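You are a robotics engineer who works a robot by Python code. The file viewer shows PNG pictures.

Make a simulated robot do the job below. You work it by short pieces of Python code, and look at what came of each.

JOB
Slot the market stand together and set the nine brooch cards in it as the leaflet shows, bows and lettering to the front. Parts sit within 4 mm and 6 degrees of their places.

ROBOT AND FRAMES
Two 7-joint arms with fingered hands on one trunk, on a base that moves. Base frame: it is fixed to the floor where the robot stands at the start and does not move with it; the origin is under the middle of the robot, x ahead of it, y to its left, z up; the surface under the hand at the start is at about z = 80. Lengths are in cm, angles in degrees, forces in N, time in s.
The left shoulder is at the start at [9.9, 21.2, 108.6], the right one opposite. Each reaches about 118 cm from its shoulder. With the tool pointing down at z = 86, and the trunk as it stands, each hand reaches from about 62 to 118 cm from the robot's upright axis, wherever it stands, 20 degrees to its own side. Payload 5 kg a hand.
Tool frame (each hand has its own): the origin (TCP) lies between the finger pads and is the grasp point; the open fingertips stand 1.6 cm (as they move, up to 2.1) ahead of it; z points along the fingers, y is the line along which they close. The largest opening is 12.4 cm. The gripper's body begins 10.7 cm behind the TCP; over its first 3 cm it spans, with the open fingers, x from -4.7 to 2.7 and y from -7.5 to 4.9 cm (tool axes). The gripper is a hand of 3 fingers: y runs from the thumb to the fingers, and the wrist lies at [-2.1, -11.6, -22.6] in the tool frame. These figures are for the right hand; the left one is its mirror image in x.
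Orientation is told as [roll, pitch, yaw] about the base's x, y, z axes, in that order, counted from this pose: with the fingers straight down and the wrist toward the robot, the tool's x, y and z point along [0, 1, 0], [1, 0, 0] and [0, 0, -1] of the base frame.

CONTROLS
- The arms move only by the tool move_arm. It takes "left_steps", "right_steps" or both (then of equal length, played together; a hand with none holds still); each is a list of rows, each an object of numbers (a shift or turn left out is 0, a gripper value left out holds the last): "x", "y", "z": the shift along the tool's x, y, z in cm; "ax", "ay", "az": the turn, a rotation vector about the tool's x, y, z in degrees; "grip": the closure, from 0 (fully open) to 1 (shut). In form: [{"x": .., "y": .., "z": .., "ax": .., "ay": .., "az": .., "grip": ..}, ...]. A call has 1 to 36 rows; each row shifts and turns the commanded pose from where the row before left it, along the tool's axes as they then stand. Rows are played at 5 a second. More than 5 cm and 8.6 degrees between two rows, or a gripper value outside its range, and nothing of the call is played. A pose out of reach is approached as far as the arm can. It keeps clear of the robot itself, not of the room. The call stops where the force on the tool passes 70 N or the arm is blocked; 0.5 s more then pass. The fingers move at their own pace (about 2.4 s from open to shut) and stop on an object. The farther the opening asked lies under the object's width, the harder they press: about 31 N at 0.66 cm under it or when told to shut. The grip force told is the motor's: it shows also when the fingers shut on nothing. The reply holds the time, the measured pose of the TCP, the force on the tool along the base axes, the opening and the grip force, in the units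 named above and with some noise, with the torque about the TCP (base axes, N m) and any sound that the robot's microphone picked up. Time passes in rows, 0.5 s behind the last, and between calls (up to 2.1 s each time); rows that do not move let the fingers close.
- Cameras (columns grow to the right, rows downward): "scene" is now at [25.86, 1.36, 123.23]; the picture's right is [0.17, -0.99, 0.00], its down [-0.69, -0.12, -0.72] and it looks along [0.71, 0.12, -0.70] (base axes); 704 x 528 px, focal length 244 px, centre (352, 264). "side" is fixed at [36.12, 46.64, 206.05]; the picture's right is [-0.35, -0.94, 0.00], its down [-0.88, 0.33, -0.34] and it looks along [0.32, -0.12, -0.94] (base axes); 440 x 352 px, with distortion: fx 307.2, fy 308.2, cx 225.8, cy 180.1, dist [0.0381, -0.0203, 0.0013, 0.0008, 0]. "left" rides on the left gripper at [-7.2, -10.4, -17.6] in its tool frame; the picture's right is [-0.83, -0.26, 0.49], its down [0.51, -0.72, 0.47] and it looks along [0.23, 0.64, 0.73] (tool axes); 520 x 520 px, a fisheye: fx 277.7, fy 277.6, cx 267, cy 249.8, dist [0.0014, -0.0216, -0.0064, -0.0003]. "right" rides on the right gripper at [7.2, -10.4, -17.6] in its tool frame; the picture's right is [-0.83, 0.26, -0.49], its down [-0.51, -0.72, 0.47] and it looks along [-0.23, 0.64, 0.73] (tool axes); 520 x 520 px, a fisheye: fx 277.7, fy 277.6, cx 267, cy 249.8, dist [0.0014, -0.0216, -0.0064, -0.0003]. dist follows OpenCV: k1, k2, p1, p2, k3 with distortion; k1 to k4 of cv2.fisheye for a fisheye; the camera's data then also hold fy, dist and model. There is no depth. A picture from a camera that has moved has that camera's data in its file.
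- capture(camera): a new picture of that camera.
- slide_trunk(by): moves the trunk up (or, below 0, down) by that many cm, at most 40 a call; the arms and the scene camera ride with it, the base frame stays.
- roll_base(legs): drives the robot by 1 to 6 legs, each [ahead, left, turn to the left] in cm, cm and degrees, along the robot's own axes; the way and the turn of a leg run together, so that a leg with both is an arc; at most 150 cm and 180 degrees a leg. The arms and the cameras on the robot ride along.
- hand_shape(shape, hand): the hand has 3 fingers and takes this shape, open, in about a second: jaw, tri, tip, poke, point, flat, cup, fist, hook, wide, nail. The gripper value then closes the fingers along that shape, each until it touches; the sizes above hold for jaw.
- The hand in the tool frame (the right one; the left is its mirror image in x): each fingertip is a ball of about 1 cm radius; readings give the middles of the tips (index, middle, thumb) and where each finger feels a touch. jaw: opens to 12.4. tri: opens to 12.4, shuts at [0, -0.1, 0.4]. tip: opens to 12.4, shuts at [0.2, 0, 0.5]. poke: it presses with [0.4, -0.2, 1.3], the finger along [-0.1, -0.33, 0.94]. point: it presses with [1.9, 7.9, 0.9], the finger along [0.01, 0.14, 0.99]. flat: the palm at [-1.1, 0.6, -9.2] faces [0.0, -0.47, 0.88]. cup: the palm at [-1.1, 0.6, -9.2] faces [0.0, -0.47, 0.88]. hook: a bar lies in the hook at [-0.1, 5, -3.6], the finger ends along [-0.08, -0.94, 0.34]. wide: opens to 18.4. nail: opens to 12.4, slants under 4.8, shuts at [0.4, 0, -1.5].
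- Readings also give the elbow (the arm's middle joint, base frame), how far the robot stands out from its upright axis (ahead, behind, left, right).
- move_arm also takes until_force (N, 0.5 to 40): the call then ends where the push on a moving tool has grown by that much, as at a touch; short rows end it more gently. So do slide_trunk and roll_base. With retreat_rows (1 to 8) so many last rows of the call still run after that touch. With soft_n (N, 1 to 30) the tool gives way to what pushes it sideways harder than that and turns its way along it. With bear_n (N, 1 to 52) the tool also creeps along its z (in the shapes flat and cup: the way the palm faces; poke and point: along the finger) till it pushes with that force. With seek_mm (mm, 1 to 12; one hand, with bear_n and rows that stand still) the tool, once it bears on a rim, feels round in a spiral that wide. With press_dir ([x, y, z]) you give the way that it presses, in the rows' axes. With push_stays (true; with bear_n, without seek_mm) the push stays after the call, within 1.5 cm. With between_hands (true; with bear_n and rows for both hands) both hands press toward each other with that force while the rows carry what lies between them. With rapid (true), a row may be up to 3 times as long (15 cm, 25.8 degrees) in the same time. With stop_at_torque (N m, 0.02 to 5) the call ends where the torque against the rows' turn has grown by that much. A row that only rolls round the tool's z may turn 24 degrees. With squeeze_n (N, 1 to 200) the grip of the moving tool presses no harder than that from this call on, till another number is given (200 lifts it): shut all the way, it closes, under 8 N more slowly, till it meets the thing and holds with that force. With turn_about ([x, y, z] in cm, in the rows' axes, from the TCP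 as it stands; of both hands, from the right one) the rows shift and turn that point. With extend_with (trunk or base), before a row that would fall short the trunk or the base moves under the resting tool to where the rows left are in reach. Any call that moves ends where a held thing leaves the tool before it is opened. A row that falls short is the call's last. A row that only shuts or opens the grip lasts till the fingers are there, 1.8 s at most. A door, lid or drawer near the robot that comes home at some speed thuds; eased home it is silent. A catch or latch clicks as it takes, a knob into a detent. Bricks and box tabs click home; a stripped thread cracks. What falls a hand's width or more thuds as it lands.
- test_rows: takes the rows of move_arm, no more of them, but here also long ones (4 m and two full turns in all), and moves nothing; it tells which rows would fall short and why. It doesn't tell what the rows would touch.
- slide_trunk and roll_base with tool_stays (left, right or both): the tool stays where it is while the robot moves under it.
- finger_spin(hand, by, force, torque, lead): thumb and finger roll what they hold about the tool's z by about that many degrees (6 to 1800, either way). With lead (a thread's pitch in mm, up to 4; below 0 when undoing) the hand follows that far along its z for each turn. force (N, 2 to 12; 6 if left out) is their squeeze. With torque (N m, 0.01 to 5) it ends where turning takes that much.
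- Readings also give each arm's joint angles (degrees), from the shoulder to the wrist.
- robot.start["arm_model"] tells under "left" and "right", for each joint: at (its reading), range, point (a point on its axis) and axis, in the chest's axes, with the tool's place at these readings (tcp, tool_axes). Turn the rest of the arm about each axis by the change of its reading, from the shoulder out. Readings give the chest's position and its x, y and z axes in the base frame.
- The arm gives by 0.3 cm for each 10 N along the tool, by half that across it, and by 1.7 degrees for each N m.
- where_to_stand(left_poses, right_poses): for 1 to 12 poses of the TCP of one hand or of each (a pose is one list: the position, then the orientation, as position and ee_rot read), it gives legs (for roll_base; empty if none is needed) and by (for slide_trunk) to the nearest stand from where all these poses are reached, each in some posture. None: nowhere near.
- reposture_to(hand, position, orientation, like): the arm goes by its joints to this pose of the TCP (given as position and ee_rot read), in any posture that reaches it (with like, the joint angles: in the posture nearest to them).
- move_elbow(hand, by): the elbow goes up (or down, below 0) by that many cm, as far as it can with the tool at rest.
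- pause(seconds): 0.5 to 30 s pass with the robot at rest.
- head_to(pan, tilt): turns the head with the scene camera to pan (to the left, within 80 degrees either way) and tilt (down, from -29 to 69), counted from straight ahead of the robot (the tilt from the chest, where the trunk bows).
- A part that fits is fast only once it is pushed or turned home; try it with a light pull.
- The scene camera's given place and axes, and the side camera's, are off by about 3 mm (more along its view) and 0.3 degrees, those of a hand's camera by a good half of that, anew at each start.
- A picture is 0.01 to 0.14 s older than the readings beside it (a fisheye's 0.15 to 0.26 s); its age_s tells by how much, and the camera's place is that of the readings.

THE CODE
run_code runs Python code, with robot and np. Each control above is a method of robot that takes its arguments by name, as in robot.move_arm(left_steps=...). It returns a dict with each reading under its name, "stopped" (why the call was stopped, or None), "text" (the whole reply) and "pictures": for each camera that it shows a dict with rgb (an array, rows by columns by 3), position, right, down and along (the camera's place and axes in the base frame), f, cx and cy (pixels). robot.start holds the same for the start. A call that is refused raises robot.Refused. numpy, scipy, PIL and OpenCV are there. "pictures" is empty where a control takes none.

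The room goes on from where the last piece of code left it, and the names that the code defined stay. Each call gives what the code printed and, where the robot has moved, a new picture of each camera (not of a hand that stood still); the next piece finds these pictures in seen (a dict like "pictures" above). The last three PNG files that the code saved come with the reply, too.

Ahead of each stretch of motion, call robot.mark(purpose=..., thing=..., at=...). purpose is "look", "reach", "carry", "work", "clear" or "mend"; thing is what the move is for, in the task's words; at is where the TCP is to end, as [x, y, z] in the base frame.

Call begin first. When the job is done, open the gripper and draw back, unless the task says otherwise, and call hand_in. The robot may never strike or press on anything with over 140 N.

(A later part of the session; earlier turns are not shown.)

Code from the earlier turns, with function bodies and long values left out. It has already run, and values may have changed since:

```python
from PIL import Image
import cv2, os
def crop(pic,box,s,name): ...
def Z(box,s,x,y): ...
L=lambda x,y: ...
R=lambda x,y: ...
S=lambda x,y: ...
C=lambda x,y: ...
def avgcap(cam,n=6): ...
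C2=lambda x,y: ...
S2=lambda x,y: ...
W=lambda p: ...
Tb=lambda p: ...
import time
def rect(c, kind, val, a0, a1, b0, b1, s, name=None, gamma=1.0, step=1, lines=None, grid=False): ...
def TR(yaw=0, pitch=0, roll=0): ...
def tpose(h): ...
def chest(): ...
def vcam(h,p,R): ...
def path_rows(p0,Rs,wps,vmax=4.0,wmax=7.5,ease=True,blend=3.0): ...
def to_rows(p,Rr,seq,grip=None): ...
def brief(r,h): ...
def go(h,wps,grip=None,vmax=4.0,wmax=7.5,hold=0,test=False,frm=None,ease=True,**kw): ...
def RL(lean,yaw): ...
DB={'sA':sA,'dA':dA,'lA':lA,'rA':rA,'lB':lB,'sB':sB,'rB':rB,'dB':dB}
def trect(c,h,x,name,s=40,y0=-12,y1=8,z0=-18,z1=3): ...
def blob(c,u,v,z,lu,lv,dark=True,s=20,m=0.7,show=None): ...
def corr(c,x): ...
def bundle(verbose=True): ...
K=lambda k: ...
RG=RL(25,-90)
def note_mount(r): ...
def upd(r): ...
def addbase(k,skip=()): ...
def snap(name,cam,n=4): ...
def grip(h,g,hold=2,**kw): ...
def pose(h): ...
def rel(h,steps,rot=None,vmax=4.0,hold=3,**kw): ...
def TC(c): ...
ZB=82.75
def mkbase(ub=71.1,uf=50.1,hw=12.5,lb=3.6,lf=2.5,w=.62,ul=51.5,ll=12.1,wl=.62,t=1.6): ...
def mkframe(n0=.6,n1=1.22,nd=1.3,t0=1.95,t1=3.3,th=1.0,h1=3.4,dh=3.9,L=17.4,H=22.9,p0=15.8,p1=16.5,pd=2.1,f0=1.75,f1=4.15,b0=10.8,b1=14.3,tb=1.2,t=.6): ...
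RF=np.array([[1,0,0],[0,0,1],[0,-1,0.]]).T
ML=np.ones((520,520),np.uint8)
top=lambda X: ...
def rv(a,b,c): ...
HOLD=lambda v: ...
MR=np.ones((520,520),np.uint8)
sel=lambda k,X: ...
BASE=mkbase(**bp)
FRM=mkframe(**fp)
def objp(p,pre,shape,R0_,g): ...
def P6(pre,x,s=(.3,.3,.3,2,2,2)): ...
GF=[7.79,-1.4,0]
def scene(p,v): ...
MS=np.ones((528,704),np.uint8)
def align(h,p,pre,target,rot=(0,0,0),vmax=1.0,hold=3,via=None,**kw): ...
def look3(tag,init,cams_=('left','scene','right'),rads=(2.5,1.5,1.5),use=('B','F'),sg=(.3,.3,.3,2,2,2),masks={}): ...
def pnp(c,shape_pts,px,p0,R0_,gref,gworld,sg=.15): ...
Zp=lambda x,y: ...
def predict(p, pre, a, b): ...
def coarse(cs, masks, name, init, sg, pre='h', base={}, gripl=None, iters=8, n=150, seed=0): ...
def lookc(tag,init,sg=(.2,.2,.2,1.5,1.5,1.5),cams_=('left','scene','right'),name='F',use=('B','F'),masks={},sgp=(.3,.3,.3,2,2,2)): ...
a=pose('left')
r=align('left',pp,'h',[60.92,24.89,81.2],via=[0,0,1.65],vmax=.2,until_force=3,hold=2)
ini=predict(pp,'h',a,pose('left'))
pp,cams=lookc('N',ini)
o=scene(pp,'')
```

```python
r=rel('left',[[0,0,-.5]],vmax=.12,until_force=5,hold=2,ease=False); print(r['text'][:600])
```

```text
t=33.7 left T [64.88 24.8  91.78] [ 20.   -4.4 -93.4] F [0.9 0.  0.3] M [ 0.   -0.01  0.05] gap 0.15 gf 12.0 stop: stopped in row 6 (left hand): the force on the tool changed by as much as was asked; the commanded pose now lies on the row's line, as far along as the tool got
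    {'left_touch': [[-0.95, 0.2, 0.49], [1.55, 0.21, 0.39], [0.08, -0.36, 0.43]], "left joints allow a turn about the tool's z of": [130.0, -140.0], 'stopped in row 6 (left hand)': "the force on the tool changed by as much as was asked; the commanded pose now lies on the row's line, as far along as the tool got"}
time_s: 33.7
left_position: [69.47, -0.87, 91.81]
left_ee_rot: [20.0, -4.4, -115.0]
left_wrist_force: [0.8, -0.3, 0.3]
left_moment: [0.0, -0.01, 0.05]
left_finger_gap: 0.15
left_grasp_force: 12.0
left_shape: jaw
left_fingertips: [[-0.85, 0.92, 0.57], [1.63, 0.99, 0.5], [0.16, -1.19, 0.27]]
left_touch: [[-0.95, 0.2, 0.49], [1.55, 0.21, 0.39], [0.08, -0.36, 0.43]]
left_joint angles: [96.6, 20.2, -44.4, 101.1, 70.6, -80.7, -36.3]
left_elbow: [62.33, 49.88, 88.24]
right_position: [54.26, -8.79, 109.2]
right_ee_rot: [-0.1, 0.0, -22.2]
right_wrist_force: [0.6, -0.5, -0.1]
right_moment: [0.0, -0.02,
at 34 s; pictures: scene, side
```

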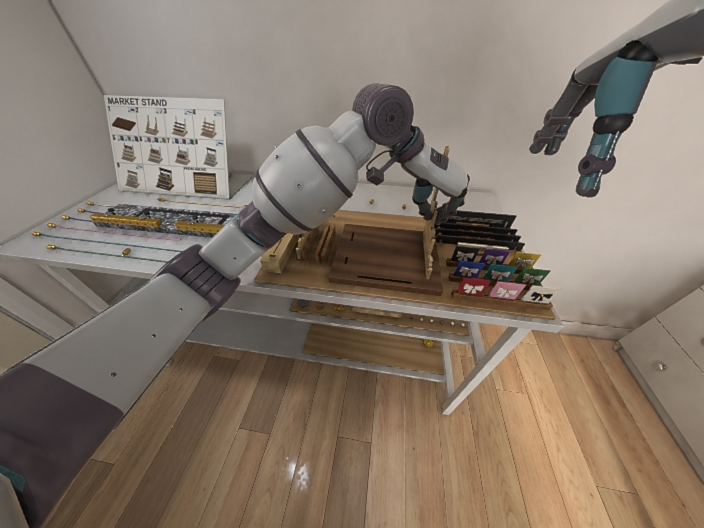

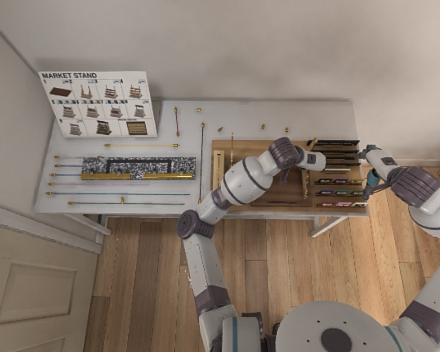

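```python
def brief(r,h):
    p,e=tpose(h)
    s='t=%.1f %s T %s %s F %s'%(r['time_s'],h,p,e,Tb(r[h+'_wrist_force']).round(1))
    if h+'_mean force' in r: s+=' Fm %s'%Tb(r[h+'_mean force']).round(2)
    s+=' gap %s gf %s'%(r[h+'_finger_gap'],r[h+'_grasp_force'])
    if r['stopped']: s+=' STOP '+r['stopped'][:110]
    print(s)
    ex={k:v for k,v in r.items() if k not in robot.start and k not in('pictures','text') and not any(x in k for x in('mean force','joints allow','stopped in'))}
    if ex: print('   ',ex)
robot.mark(purpose='clear',thing='side frame',at=list(W([62,25,98.5])))
r=grip('left',0.8,hold=0)
p,Rr=pose('left'); up=Tb(p-Rr[:,2]*7.3)
robot.mark(purpose='reach',thing='second side frame',at=list(W([67,55.33,91.5])))
r=go('left',[(up,Rr),([62.5,32,99.5],RG),([63.8,55.33,98.4],RG)],vmax=3.5,hold=2)
c=snap('lO','left')
FR_=(FRM,np.array([53.14,24.89,ZB]),RF)
def scene(p,v): return {'B':BASE,'F':objp(p,'h',FRM,RF,GF),'G':objp(p,'g',FRM,RF,GF),'H':HOLD(55.4)}
s_=snap('sO','scene'); r_=snap('rO','right')
par={**P6('h',[62.97,55.4,81.0,0,0,0]),**P6('g',[60.93,24.89,81.35,0,0,0])}
views={'l':dict(c=TC(c),mask=ML,use=['B','F','G'],sel=sel),'s':dict(c=TC(s_),use=['B','G'],sel=sel,rs=.6,w=.7),'r':dict(c=TC(r_),mask=MR,use=['B','G'],sel=sel,w=.7)}
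pp,cams=solve(views,par,scene)
```

```text
t=35.1 left T [64.87 24.8  91.75] [ 20.   -4.4 -93.5] F [ 0.1 -0.2 -0.6] Fm [ 0.18 -0.11  0.58] gap 2.39 gf 0.0
   tips [[-0.99, 2.18, 0.46], [1.63, 2.19, 0.51], [-0.01, -2.31, 0.35]] {}
t=38.3 left T [63.68 55.24 98.23] [ 25.2  -0.  -89.9] F [-0.4  0.1 -0.4] Fm [-0.22 -0.26  0.25] gap 2.37 gf 0.0
hu=62.94(0.05) hv=55.40(0.04) hz=81.02(0.05) ha=0.14(0.17) hb=-0.16(0.30) hc=0.21(0.14) gu=60.96(0.02) gv=24.91(0.02) gz=81.37(0.02) ga=0.15(0.10) gb=-0.08(0.11) gc=-0.01(0.12)
   l [-0.02  0.07 -0.02  0.07  0.01 -0.13]
   s [-0.12  0.06  0.07 -0.02 -0.   -0.03]
   r [-0.03 -0.    0.06 -0.04  0.01  0.04]
   {'l:B': '450/0.13', 'l:F': '272/0.14', 'l:G': '483/0.25', 's:B': '422/0.15', 's:G': '345/0.15', 'r:B': '423/0.13', 'r:G': '366/0.24'}
at 38 s; pictures: scene, left, side
```

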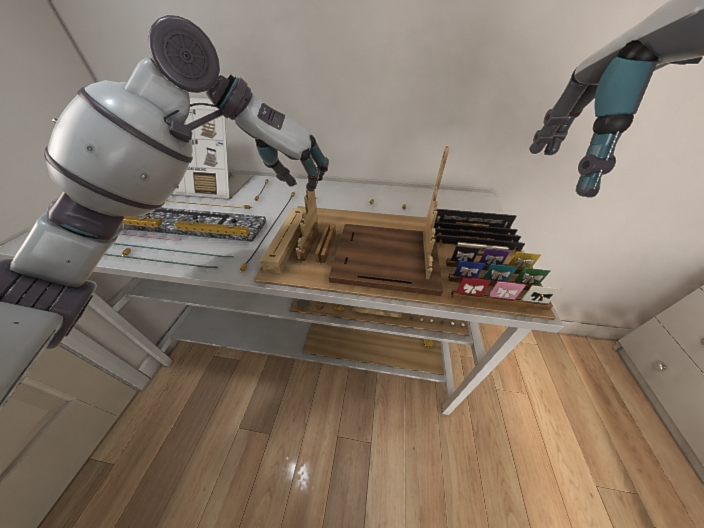

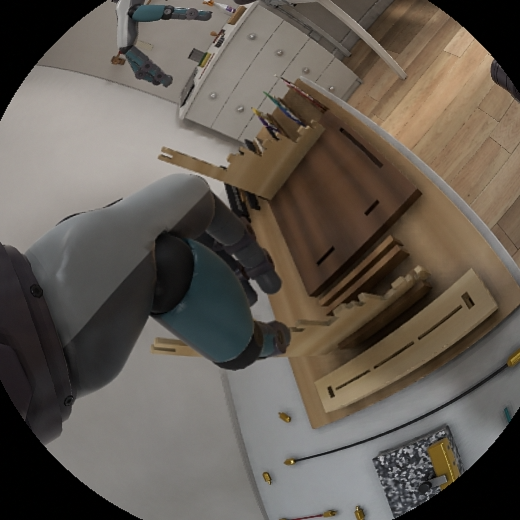

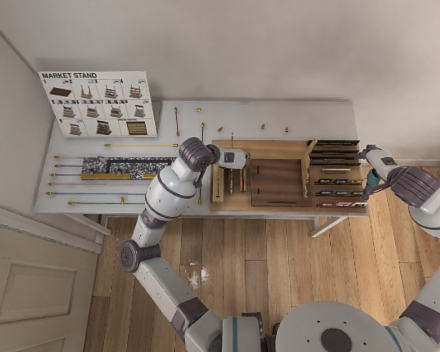

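```python
r=go('left',[([67.0,55.3,91.4],RG)],vmax=2.0,hold=0)
r=grip('left',1.0,hold=1,squeeze_n=12)
a=pose('left')
robot.mark(purpose='carry',thing='second side frame',at=list(W([65,43.8,93.6])))
r=rel('left',[[0,0,3.3],[-.3,-1.5,4.0],[-1.8,-9.5,3.6],[-2.02,-11.5,2.25]],vmax=2.2,hold=3); print(r['left_fingertips'])
ini=predict(pp,'h',a,pose('left')); print(np.round(ini,2))
GR=objp(pp,'g',FRM,RF,GF)
def scene(p,v): return {'B':BASE,'F':objp(p,'h',FRM,RF,GF),'G':GR}
MS=np.ones((528,704),np.uint8); cv2.fillPoly(MS,[np.array([[0,330],[130,100],[250,20],[320,60],[385,170],[365,200],[330,205],[300,170],[230,200],[130,310],[0,528]])],0)
pp,cams=lookc('P',ini,use=('B','F','G'))
o=scene(pp,''); draw(cams['left'],[o['B'],o['F']],(280,200,450,370),6,'a.png',ML)
```

```text
t=39.9 left T [67.02 55.42 91.55] [ 25.1  -0.  -89.9] F [-0.4 -0.4  0.5] gap 2.37 gf 0.0
t=41.5 left T [67.02 55.43 91.55] [ 25.2  -0.1 -89.9] F [ 1.  -1.   1.2] Fm [-0.02 -0.16 -0.17] gap 0.02 gf 11.7
    {'left_touch': [[-0.85, 0.13, 0.5], [1.6, 0.2, 0.45], [-0.01, -0.39, 0.36]]}
   tips [[-0.86, 0.91, 0.63], [1.62, 1.04, 0.44], [-0.02, -1.23, 0.27]] {'left_touch': [[-0.85, 0.13, 0.5], [1.6, 0.2, 0.45], [-0.01, -0.39, 0.36]]}
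t=44.0 left T [65.   43.86 93.75] [ 25.2  -0.  -89.9] F [ 0.1  0.1 -0.7] Fm [ 0.14 -0.15 -0.49] gap 0.1 gf 11.9
    {'left_touch': [[-0.8, 0.27, 0.48], [1.66, 0.16, 0.42], [-0.05, -0.37, 0.47]]}
[[-0.81, 0.93, 0.54], [1.62, 1.04, 0.44], [-0.02, -1.23, 0.27]]
[60.93 43.85 83.22  0.19 -0.2   0.18]
coarse [61.07 44.53 83.23  3.1  -0.99  0.89]
hu=61.09(0.02) hv=44.54(0.01) hz=83.23(0.03) ha=3.42(0.09) hb=-0.75(0.10) hc=0.81(0.09)
   left [ 0.05  0.   -0.08  0.12  0.03 -0.06]
   scene [-0.14  0.08  0.07 -0.03 -0.01 -0.04]
   right [-0.04  0.02  0.02 -0.03 -0.01 -0.02]
   {'left:B': '366/0.13', 'left:F': '244/0.24', 'left:G': '312/0.36', 'scene:B': '418/0.14', 'scene:F': '189/0.23', 'scene:G': '367/0.15', 'right:B': '375/0.24', 'right:F': '411/0.27', 'right:G': '359/0.25'}
at 44 s; pictures: scene, left, side, a.png
```

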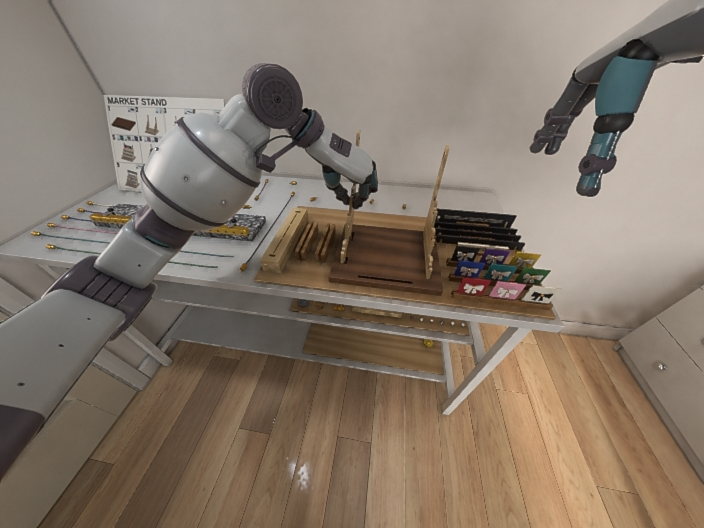

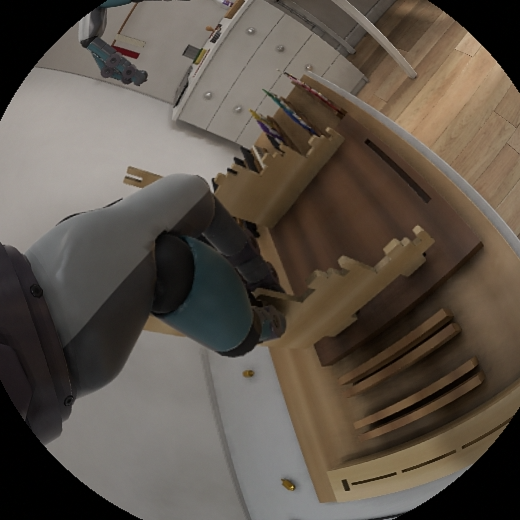

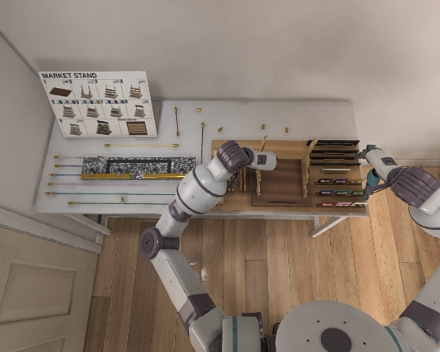

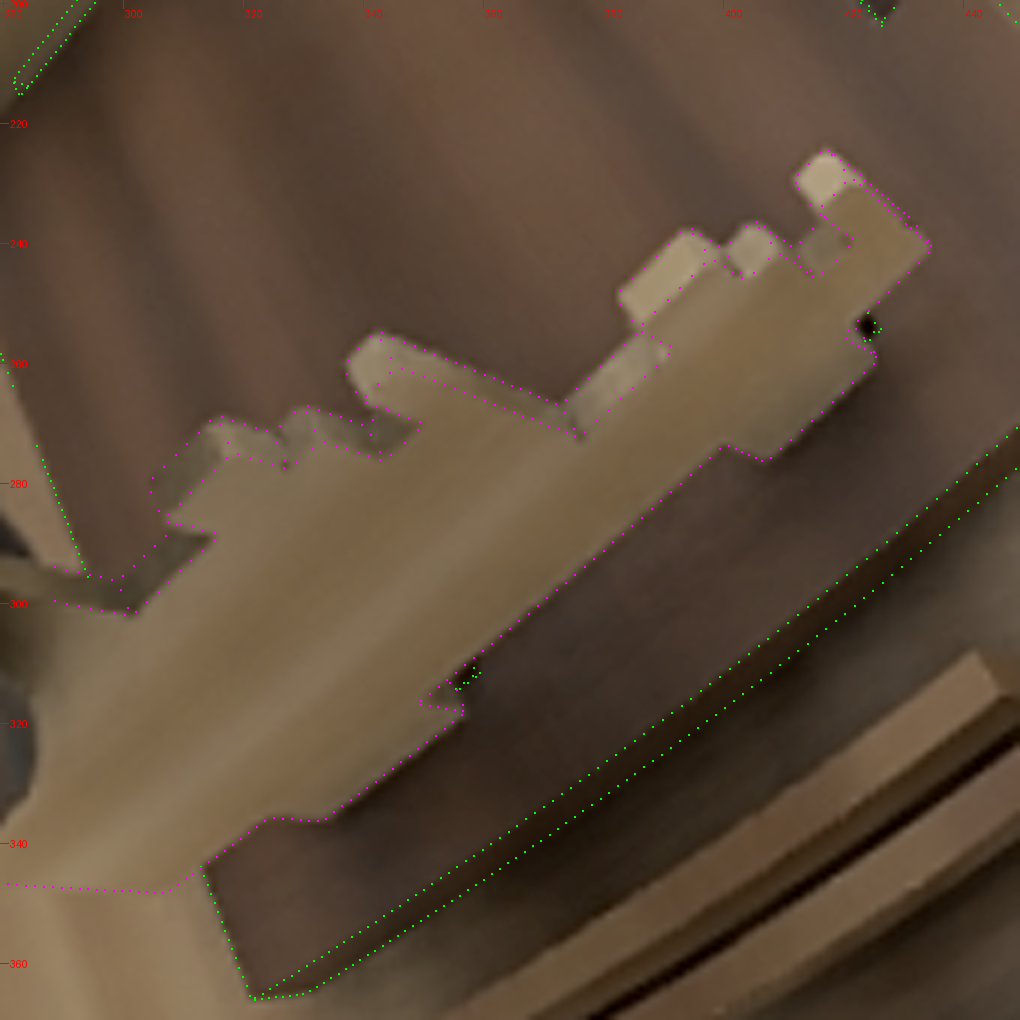

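```python
r=align('left',pp,'h',[60.93,43.89,82.98],vmax=.5); print(r['left_fingertips'])
pp,cams=lookc('Q',[60.93,43.89,82.98,0,0,0],use=('B','F','G'))
```

```text
t=45.3 left T [64.95 43.85 93.48] [ 24.2  -3.3 -90.7] F [ 0.2  0.4 -0.4] Fm [ 0.1   0.03 -0.65] gap 0.09 gf 11.4
    {'left_touch': [[-0.94, 0.13, 0.53], [1.56, 0.27, 0.4], [-0.06, -0.49, 0.39]]}
[[-0.92, 0.79, 0.53], [1.58, 1.03, 0.52], [-0.04, -1.32, 0.23]]
coarse [60.78 44.23 83.05  0.63  0.2  -1.59]
hu=60.74(0.02) hv=44.23(0.01) hz=83.09(0.03) ha=0.57(0.08) hb=0.65(0.10) hc=-1.74(0.09)
   left [-0.05 -0.02  0.06  0.04  0.07 -0.01]
   scene [-0.15  0.07  0.1  -0.02 -0.   -0.04]
   right [-0.04  0.01  0.04 -0.05 -0.01 -0.02]
   {'left:B': '365/0.13', 'left:F': '251/0.23', 'left:G': '307/0.36', 'scene:B': '407/0.15', 'scene:F': '198/0.22', 'scene:G': '359/0.15', 'right:B': '352/0.14', 'right:F': '425/0.26', 'right:G': '358/0.25'}
at 45 s; pictures: scene, left, side
```

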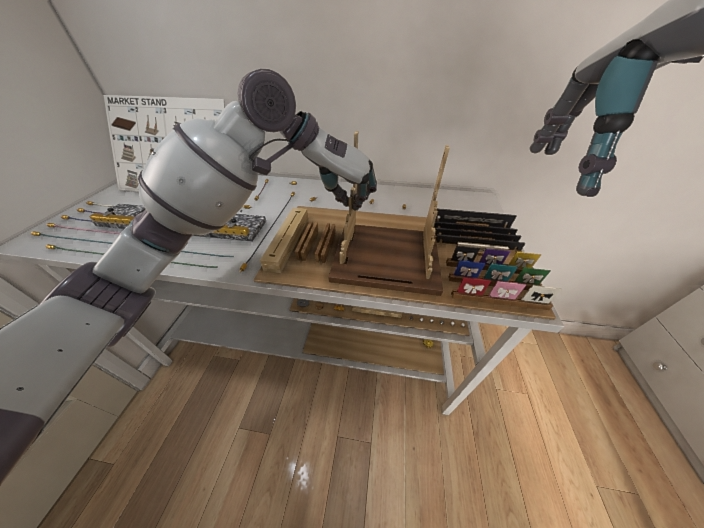

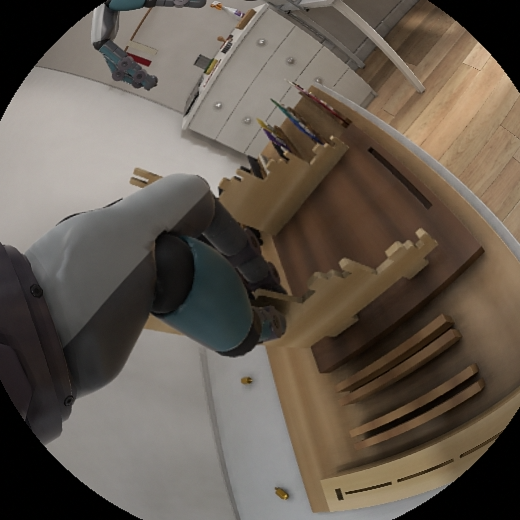

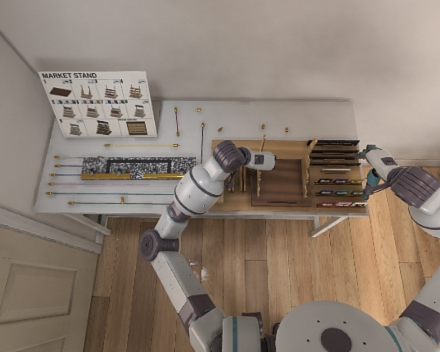

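```python
r=align('left',pp,'h',[60.93,43.89,82.95],vmax=.5,hold=2); print(r['left_fingertips'])
pp,cams=lookc('R',[60.93,43.89,82.95,0,0,0],use=('B','F','G'))
```

```text
t=46.1 left T [65.08 43.81 93.34] [ 24.9  -4.1 -89.3] F [-0.3  0.1 -0.6] Fm [ 0.02 -0.7  -0.78] gap 0.09 gf 12.2
    {'left_touch': [[-0.88, 0.09, 0.53], [1.64, 0.17, 0.43], [0.02, -0.43, 0.38]]}
[[-0.92, 0.79, 0.53], [1.58, 1.03, 0.52], [-0.04, -1.32, 0.23]]
coarse [ 6.090e+01  4.407e+01  8.299e+01 -3.000e-02  2.300e-01 -5.100e-01]
hu=61.01(0.02) hv=43.99(0.01) hz=82.88(0.03) ha=0.21(0.09) hb=0.09(0.10) hc=-0.27(0.09)
   left [ 0.03 -0.07  0.11  0.38  0.04 -0.04]
   scene [-0.17  0.08  0.12 -0.02 -0.01 -0.04]
   right [-0.03  0.04  0.01 -0.08 -0.01 -0.02]
   {'left:B': '384/0.13', 'left:F': '234/0.22', 'left:G': '318/0.34', 'scene:B': '395/0.15', 'scene:F': '190/0.21', 'scene:G': '363/0.17', 'right:B': '340/0.25', 'right:F': '413/0.25', 'right:G': '354/0.25'}
at 46 s; pictures: scene, side
```

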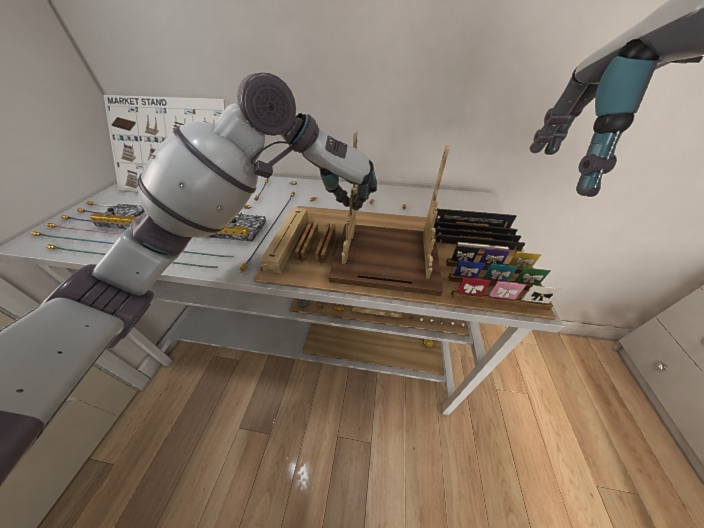

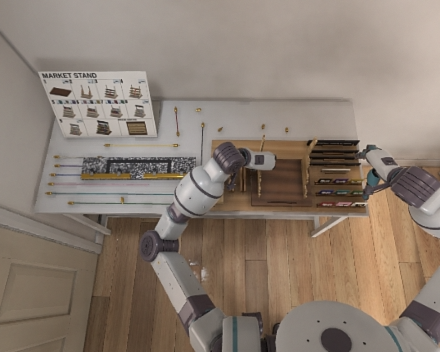

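```python
robot.mark(purpose='work',thing='second side frame into the base slots',at=list(W([65,43.8,91.8])))
a=pose('left')
r=align('left',pp,'h',[60.94,43.90,80.9],via=[0,0,1.95],vmax=.2,until_force=4,hold=2)
ini=predict(pp,'h',a,pose('left')); print(np.round(ini,2),r['left_fingertips'])
pp,cams=lookc('S',ini,use=('B','F','G'))
```

```text
t=49.1 left T [65.01 43.63 91.79] [ 24.9  -4.1 -88.8] F [0.2 0.7 0. ] gap 0.09 gf 12.5 STOP stopped in row 13 (left hand): the force on the tool changed by as much as was asked; the commanded pose now l
    {'left_touch': [[-0.93, 0.02, 0.4], [1.6, 0.18, 0.32], [0.0, -0.52, 0.33]]}
[6.094e+01 4.378e+01 8.133e+01 2.000e-01 4.000e-02 2.400e-01] [[-0.92, 0.79, 0.53], [1.58, 1.03, 0.52], [-0.02, -1.3, 0.42]]
coarse [60.76 43.98 81.57 -0.12  0.61 -1.  ]
hu=60.93(0.02) hv=43.90(0.02) hz=81.37(0.03) ha=0.45(0.09) hb=0.08(0.11) hc=-0.18(0.09)
   left [-0.02  0.01  0.01  0.12  0.06 -0.04]
   scene [-0.1   0.07  0.06 -0.02 -0.01 -0.04]
   right [-0.04  0.03  0.   -0.09 -0.04 -0.02]
   {'left:B': '354/0.13', 'left:F': '202/0.15', 'left:G': '326/0.26', 'scene:B': '407/0.14', 'scene:F': '206/0.22', 'scene:G': '365/0.15', 'right:B': '356/0.14', 'right:F': '397/0.26', 'right:G': '361/0.25'}
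at 49 s; pictures: scene, left, side
```

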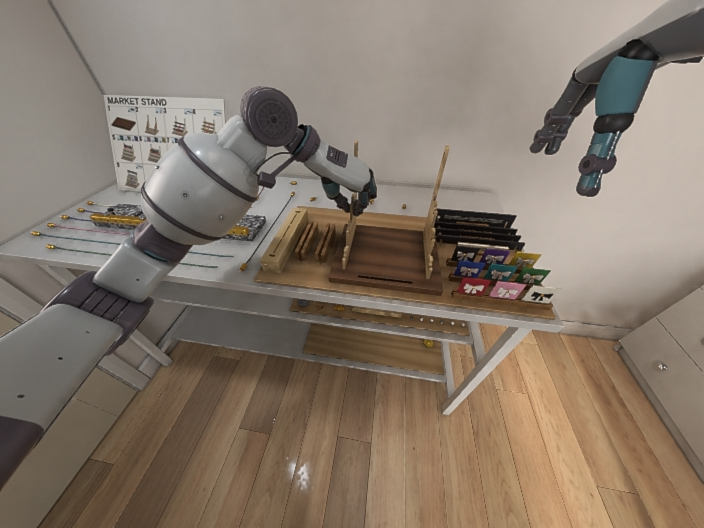

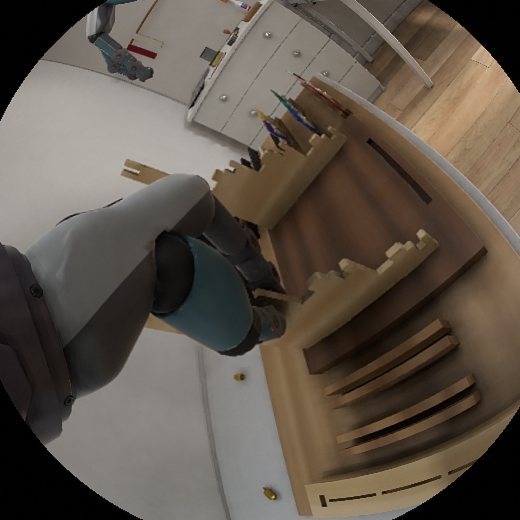

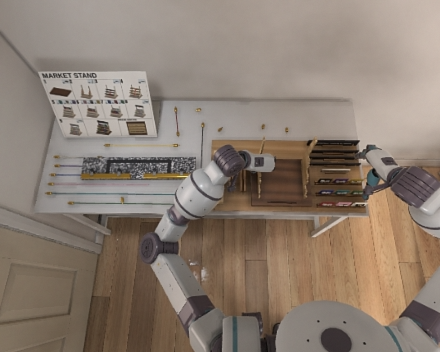

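```python
robot.mark(purpose='clear',thing='second side frame',at=list(W([60,59,99])))
r=grip('left',0.8,hold=0)
p,Rr=pose('left'); up=Tb(p-Rr[:,2]*7.3)
r=go('left',[(up,Rr),([60,59,99],RG)],vmax=3.5,hold=2)
snap('lT','left'); snap('sT','scene'); snap('rT','right')
def rectT(c,kind,val,a0,a1,b0,b1,s,name=None,**kw):
    c=dict(c); c['position']=W(c['position'])
    for k in('right','down','along'): c[k]=W(c[k])
    return rect(c,kind,val,a0,a1,b0,b1,s,name,**kw)
rectT(TC(DB['rA']),'z',83.6,-3,24,48,83,30,'a.png',gamma=.6,grid=True)
zoom(DB['lJ'],(235,95,440,330),5,'b.png',20,.55)
rectT(TC(DB['sA']),'u',69.2,-3,24,79,91,45,'c.png',gamma=.6,grid=True)
```

```text
t=50.6 left T [65.   43.62 91.8 ] [ 24.9  -4.2 -88.8] F [ 0.1 -0.1  0.3] Fm [ 0.02 -0.03  0.03] gap 2.38 gf 0.1
   tips [[-0.74, 2.21, 0.5], [1.66, 2.18, 0.47], [-0.01, -2.26, 0.39]] {}
t=52.9 left T [60.14 59.18 99.09] [ 25.2  -0.2 -89.9] F [-0.9 -0.5 -1. ] Fm [-0.52  0.43  0.34] gap 2.43 gf 0.2
at 53 s; pictures: scene, left, side, a.png, b.png, c.png
```

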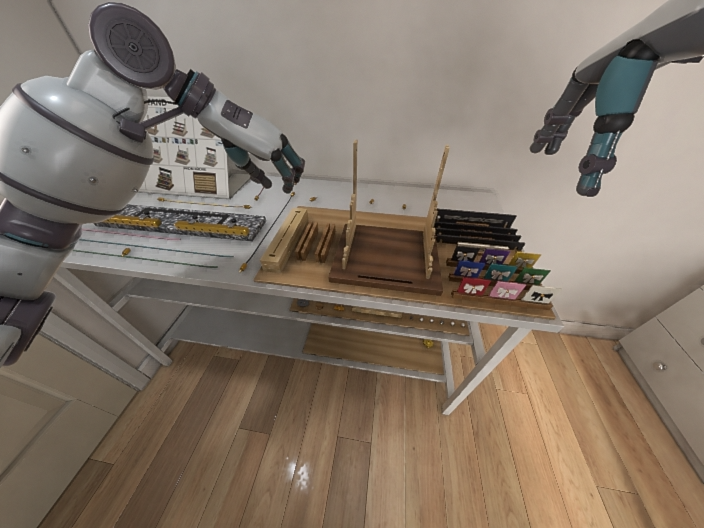

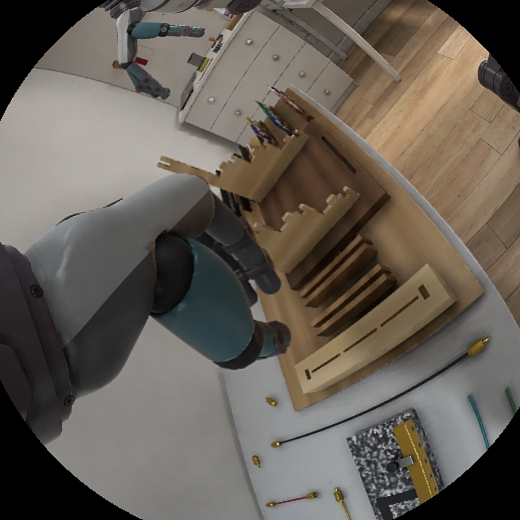

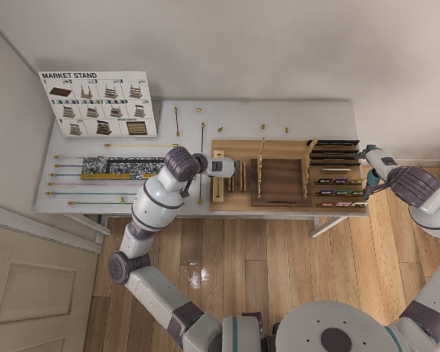

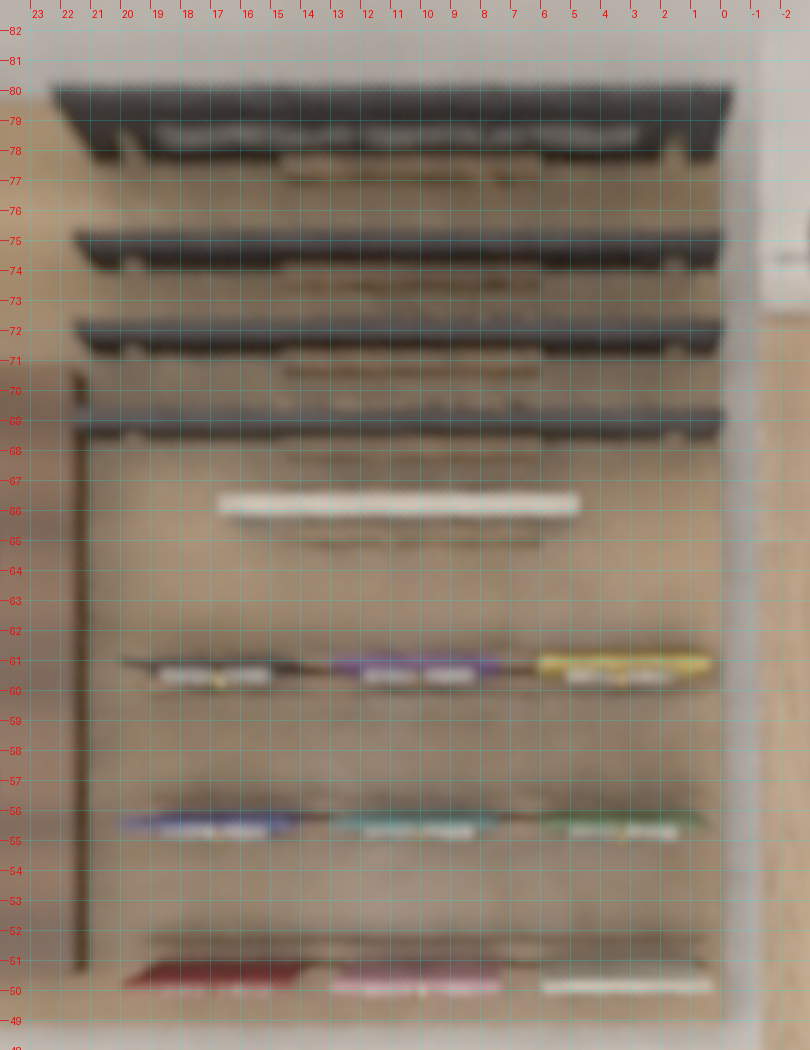

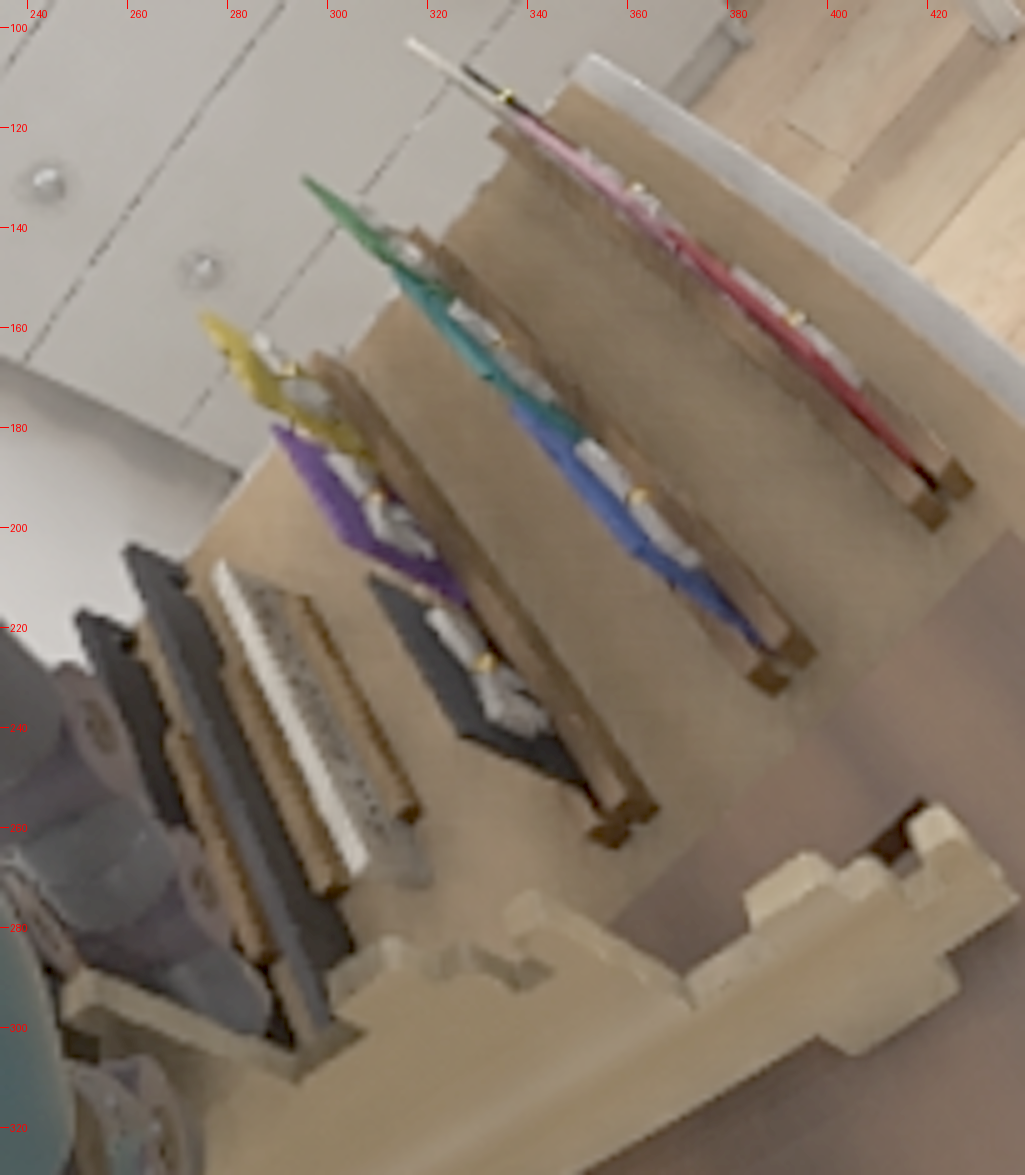

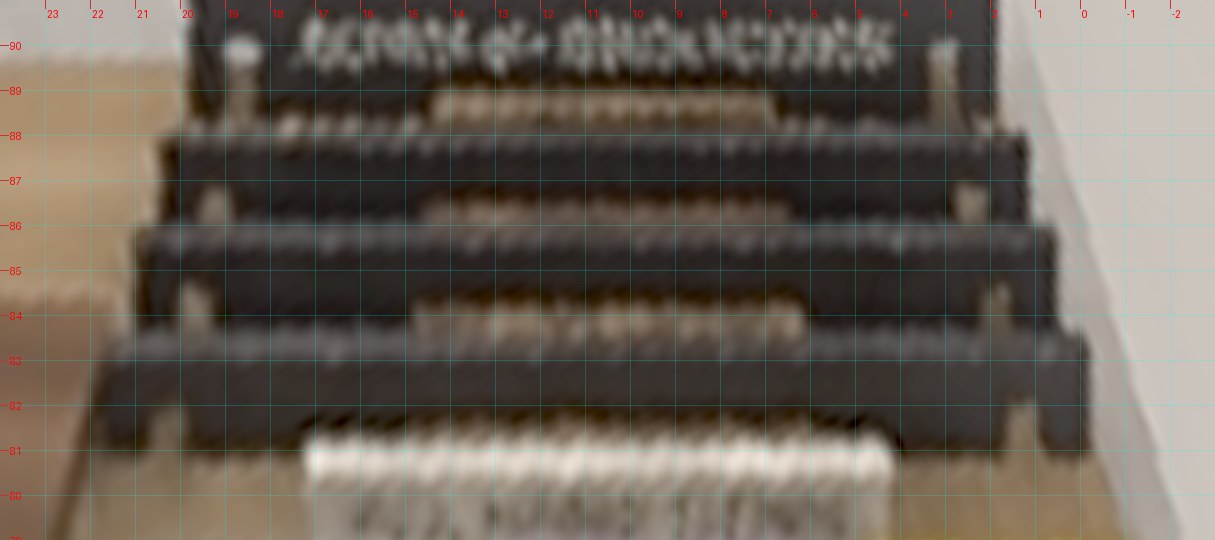

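```python
RU=np.array([[0,1,0],[0,0,1],[1,0,0.]]).T     # local a=v, b=z, thickness along u
def mkrail(L=21.6,H=2.4,nw=.72,nd=1.2,t=.58):
    a=9.5; return Lazy([(-L/2,0),(-a-nw/2,0),(-a-nw/2,nd),(-a+nw/2,nd),(-a+nw/2,0),(a-nw/2,0),(a-nw/2,nd),(a+nw/2,nd),(a+nw/2,0),(L/2,0),(L/2,H),(-L/2,H)],t)
def mkplate(L,H,t): return Lazy([(-L/2,0),(L/2,0),(L/2,H),(-L/2,H)],t)
GL=(FRM,np.array([53.14,43.89,ZB]),RF); GR=(FRM,np.array([53.14,24.89,ZB]),RF)
def scene(p,v):
    o={'B':BASE}; R_=mkrail(p['L'],p['H'],p['nw'],p['nd']); z=p['z0']
    for i in range(3):
        o['R%d'%i]=(R_,np.array([p['u%d'%i],p['v'],z]),RU); o['h%d'%i]=(mkplate(8.8,p['hh'],2.0),np.array([p['u%d'%i],p['v'],z]),RU)
    o['HD']=(mkrail(p['Lh'],p['Hh'],p['nw'],p['ndh']),np.array([p['uh'],p['v'],z]),RU); o['h3']=(mkplate(8.8,p['hh'],2.0),np.array([p['uh'],p['v'],z]),RU)
    o['SG']=(mkplate(p['Ls'],p['Hs'],.58),np.array([p['us'],p['v'],z]),RU); o['h4']=(mkplate(8.4,p['hh'],2.0),np.array([p['us'],p['v'],z]),RU)
    C_=mkplate(p['Lc'],p['Hc'],p['tc'])
    for i in range(3):
        o['k%d'%i]=(mkplate(19.6,p['hc'],1.4),np.array([p['uc']+5*i,p['vc'],z]),RU)
        for j in range(3): o['C%d%d'%(i,j)]=(C_,np.array([p['uc']+5*i,p['vc']+p['dc']*(1-j),z]),RU)
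    if v=='lI': o['F']=(FRM,np.array([53.5,25.2,85.2]),RF)
    return o
par=dict(L=(21.6,.3),H=(2.4,.3),nw=(.72,.1),nd=(1.2,.2),z0=(81.0,.2),u0=(69.1,.3),u1=(72.1,.3),u2=(75.1,.3),v=(10.8,.3),hh=(.7,.2),Lh=(21.8,.3),Hh=(4.2,.3),ndh=(2.1,.3),uh=(79.1,.3),Ls=(12,.2),Hs=(2.2,.3),us=(66.1,.3),Lc=(5.4,.2),Hc=(4.3,.4),tc=(.2,.05),hc=(.7,.2),uc=(50.9,.3),vc=(10.2,.3),dc=(6.7,.1))
use=['B','R0','R1','R2','HD','SG']+['C%d%d'%(i,j) for i in range(3) for j in range(3)]
sel2=lambda k,X:(X[:,2]>82.6) if k=='B' else np.ones(len(X),bool)
views={'rA':dict(c=TC(DB['rA']),mask=MR,use=use,sel=sel2),'rC':dict(c=TC(DB['rC']),mask=MR,use=use,sel=sel2),'sA':dict(c=TC(DB['sA']),use=use,sel=sel2,rs=.7,sig=(.2,.2)),'lI':dict(c=TC(DB['lI']),mask=ML,use=use,sel=sel2),'lF':dict(c=TC(DB['lF']),mask=ML,use=use,sel=sel2)}
t=time.time(); pk,cams=solve(views,par,scene,rads=(3,2,1.5)); print(time.time()-t)
o=scene(pk,'lI'); draw(cams['lI'],[o[k] for k in use],(235,95,440,310),5,'a.png',ML,.55,list(o.values()))
o=scene(pk,''); draw(cams['sA'],[o[k] for k in use],(380,220,530,375),7,'b.png',None,.55,list(o.values()))
```

```text
L=21.79(0.03) H=2.15(0.02) nw=0.83(0.02) nd=1.03(0.05) z0=81.14(0.03) u0=69.21(0.02) u1=72.19(0.02) u2=75.17(0.02) v=10.73(0.01) hh=0.70(0.20) Lh=21.76(0.03) Hh=4.05(0.02) ndh=2.12(0.08) uh=78.99(0.02) Ls=11.99(0.04) Hs=2.47(0.03) us=66.15(0.02) Lc=5.17(0.01) Hc=3.92(0.03) tc=0.02(0.01) hc=0.70(0.20) uc=50.62(0.01) vc=9.90(0.02) dc=6.49(0.01)
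   rA [ 0.1   0.01 -0.04  0.01  0.11  0.03]
   rC [ 0.08 -0.05  0.05 -0.01  0.12 -0.  ]
   sA [-0.19  0.15 -0.16 -0.   -0.19 -0.21]
   lI [ 0.04  0.14 -0.09  0.    0.14 -0.18]
   lF [ 0.15  0.17 -0.    0.23  0.15 -0.06]
   {'rA:B': '363/0.13', 'rA:R0': '219/0.13', 'rA:R1': '221/0.21', 'rA:R2': '214/0.13', 'rA:HD': '195/0.11', 'rA:SG': '106/0.36', 'rA:C00': '38/0.82', 'rA:C01': '38/0.22', 'rA:C02': '38/0.07', 'rA:C10': '57/0.18', 'rA:C11': '57/0.32', 'rA:C12': '57/0.24', 'rA:C20': '37/0.26', 'rA:C21': '38/0.28', 'rA:C22': '33/0.30', 'rC:B': '449/0.14', 'rC:R0': '174/0.14', 'rC:R1': '182/0.23', 'rC:R2': '168/0.36', 'rC:HD': '181/0.11', 'rC:SG': '126/0.64', 'rC:C00': '23/1.00', 'rC:C01': '24/0.50', 'rC:C02': '8/0.70', 'rC:C10': '32/0.23', 'rC:C11': '34/0.25', 'rC:C12': '15/0.44', 'rC:C20': '32/0.49', 'rC:C21': '56/0.18', 'rC:C22': '47/0.31', 'sA:B': '544/0.16', 'sA:R0': '195/0.29', 'sA:R1': '165/0.18', 'sA:R2': '167/0.20', 'sA:HD': '201/0.11', 'sA:SG': '115/0.30', 'sA:C00': '77/0.18', 'sA:C01': '69/0.23', 'sA:C02': '76/0.27', 'sA:C10': '80/0.15', 'sA:C11': '80/0.23', 'sA:C12': '72/0.12', 'sA:C20': '77/0.24', 'sA:C21': '71/0.16', 'sA:C22': '73/0.32', 'lI:B': '244/0.14', 'lI:R0': '168/0.21', 'lI:R1': '68/0.23', 'lI:HD': '1/0.48', 'lI:SG': '127/0.26', 'lI:C00': '72/1.32', 'lI:C01': '93/0.37', 'lI:C02': '84/0.27', 'lI:C10': '59/0.84', 'lI:C11': '67/0.77', 'lI:C12': '63/0.82', 'lI:C20': '68/0.55', 'lI:C21': '67/0.57', 'lI:C22': '60/0.45', 'lF:B': '489/0.13', 'lF:R0': '84/0.20', 'lF:R1': '112/0.23', 'lF:R2': '111/0.33', 'lF:HD': '29/0.16', 'lF:SG': '57/0.26', 'lF:C00': '57/0.71', 'lF:C01': '36/0.32', 'lF:C02': '36/0.64', 'lF:C10': '54/0.77', 'lF:C11': '36/0.57', 'lF:C12': '33/0.54', 'lF:C20': '57/0.67', 'lF:C21': '36/0.81', 'lF:C22': '34/0.57'}
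52.42849779129028
at 53 s; pictures: a.png, b.png
```

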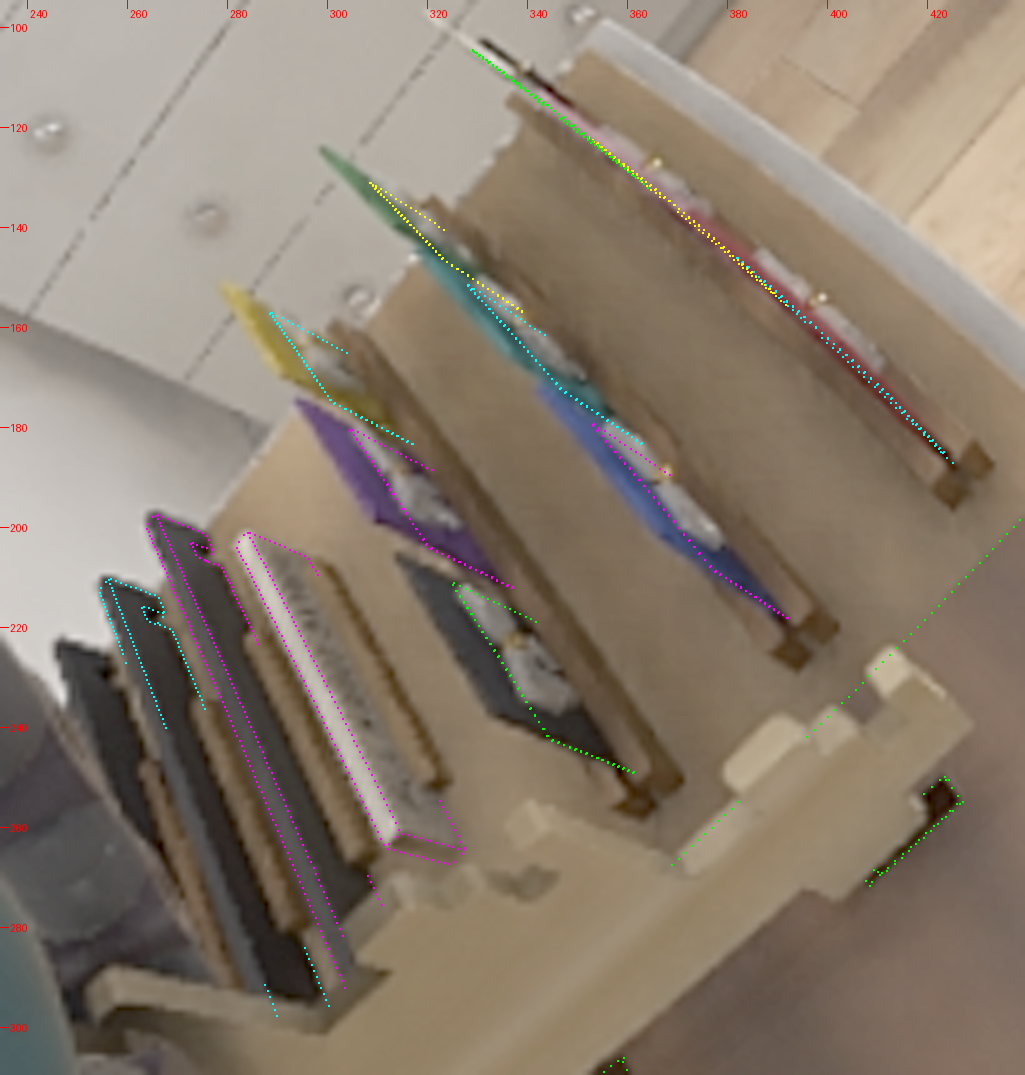

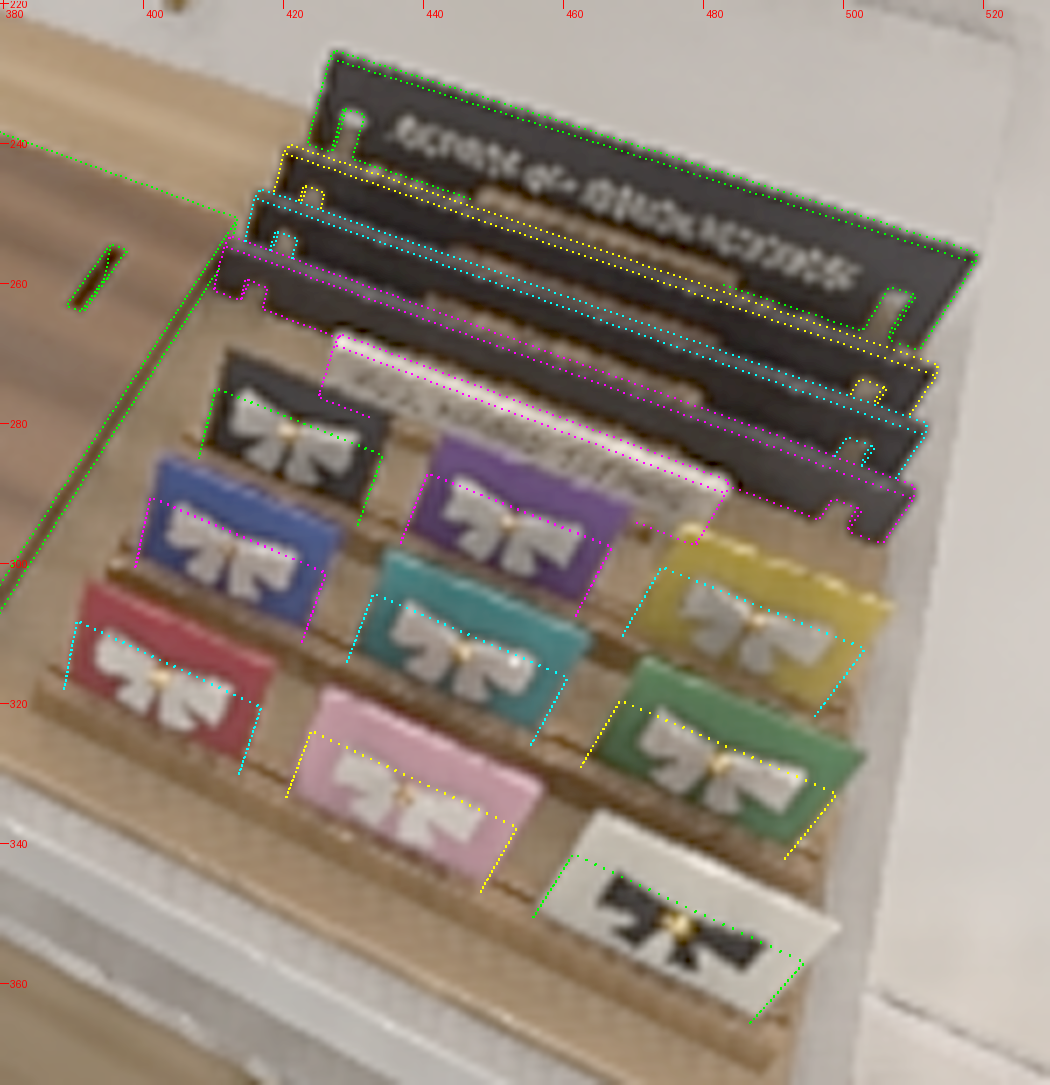

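```python
RD=TR(0)
robot.mark(purpose='reach',thing='rail',at=list(W([69.2,10.7,83.2])))
r=go('right',[([68,10.9,92],RD),([69.2,10.9,86.5],RD)],grip=0.94,hold=3,squeeze_n=10); print(r['right_fingertips'])
rU=snap('rU','right'); lU=snap('lU','left'); sU=snap('sU','scene')
def trect(c,pose_,x,name,s=45,y0=-10,y1=10,z0=-12,z1=3,gamma=.6):
    p,Rr=pose_; a=warp(c,p+Rr@[x,y0,z0],Rr[:,1],Rr[:,2],y1-y0,z1-z0,s); a=(255*(a/255.)**gamma).astype(np.uint8); im=Image.fromarray(a); d=ImageDraw.Draw(im,'RGBA')
    for y in range(y0,y1): d.line([(y-y0)*s,0,(y-y0)*s,im.height],fill=(0,255,255,60)); d.text(((y-y0)*s+2,2),str(y),fill='red')
    for z in range(z0,z1): d.line([0,(z-z0)*s,im.width,(z-z0)*s],fill=(0,255,255,60)); d.text((2,(z-z0)*s),str(z),fill='red')
    im.save(name)
trect(K('lS'),DB['rS']['tcp'],0,'a.png')
trect(K('sS'),DB['lS']['tcp'],0,'b.png')
zoom(rU,(120,150,400,420),4,'c.png',20,.6)
```

```text
t=55.8 right T [69.18 10.9  86.33] [-0.2 -0.1 -0.1] F [ 0.3 -0.8 -0.5] Fm [0.14 0.11 0.07] gap 0.86 gf 0.1
[[0.9, 1.13, 0.39], [-1.46, 1.14, 0.57], [-0.06, -1.38, 0.27]]
at 56 s; pictures: scene, right, side, a.png, b.png, c.png
```

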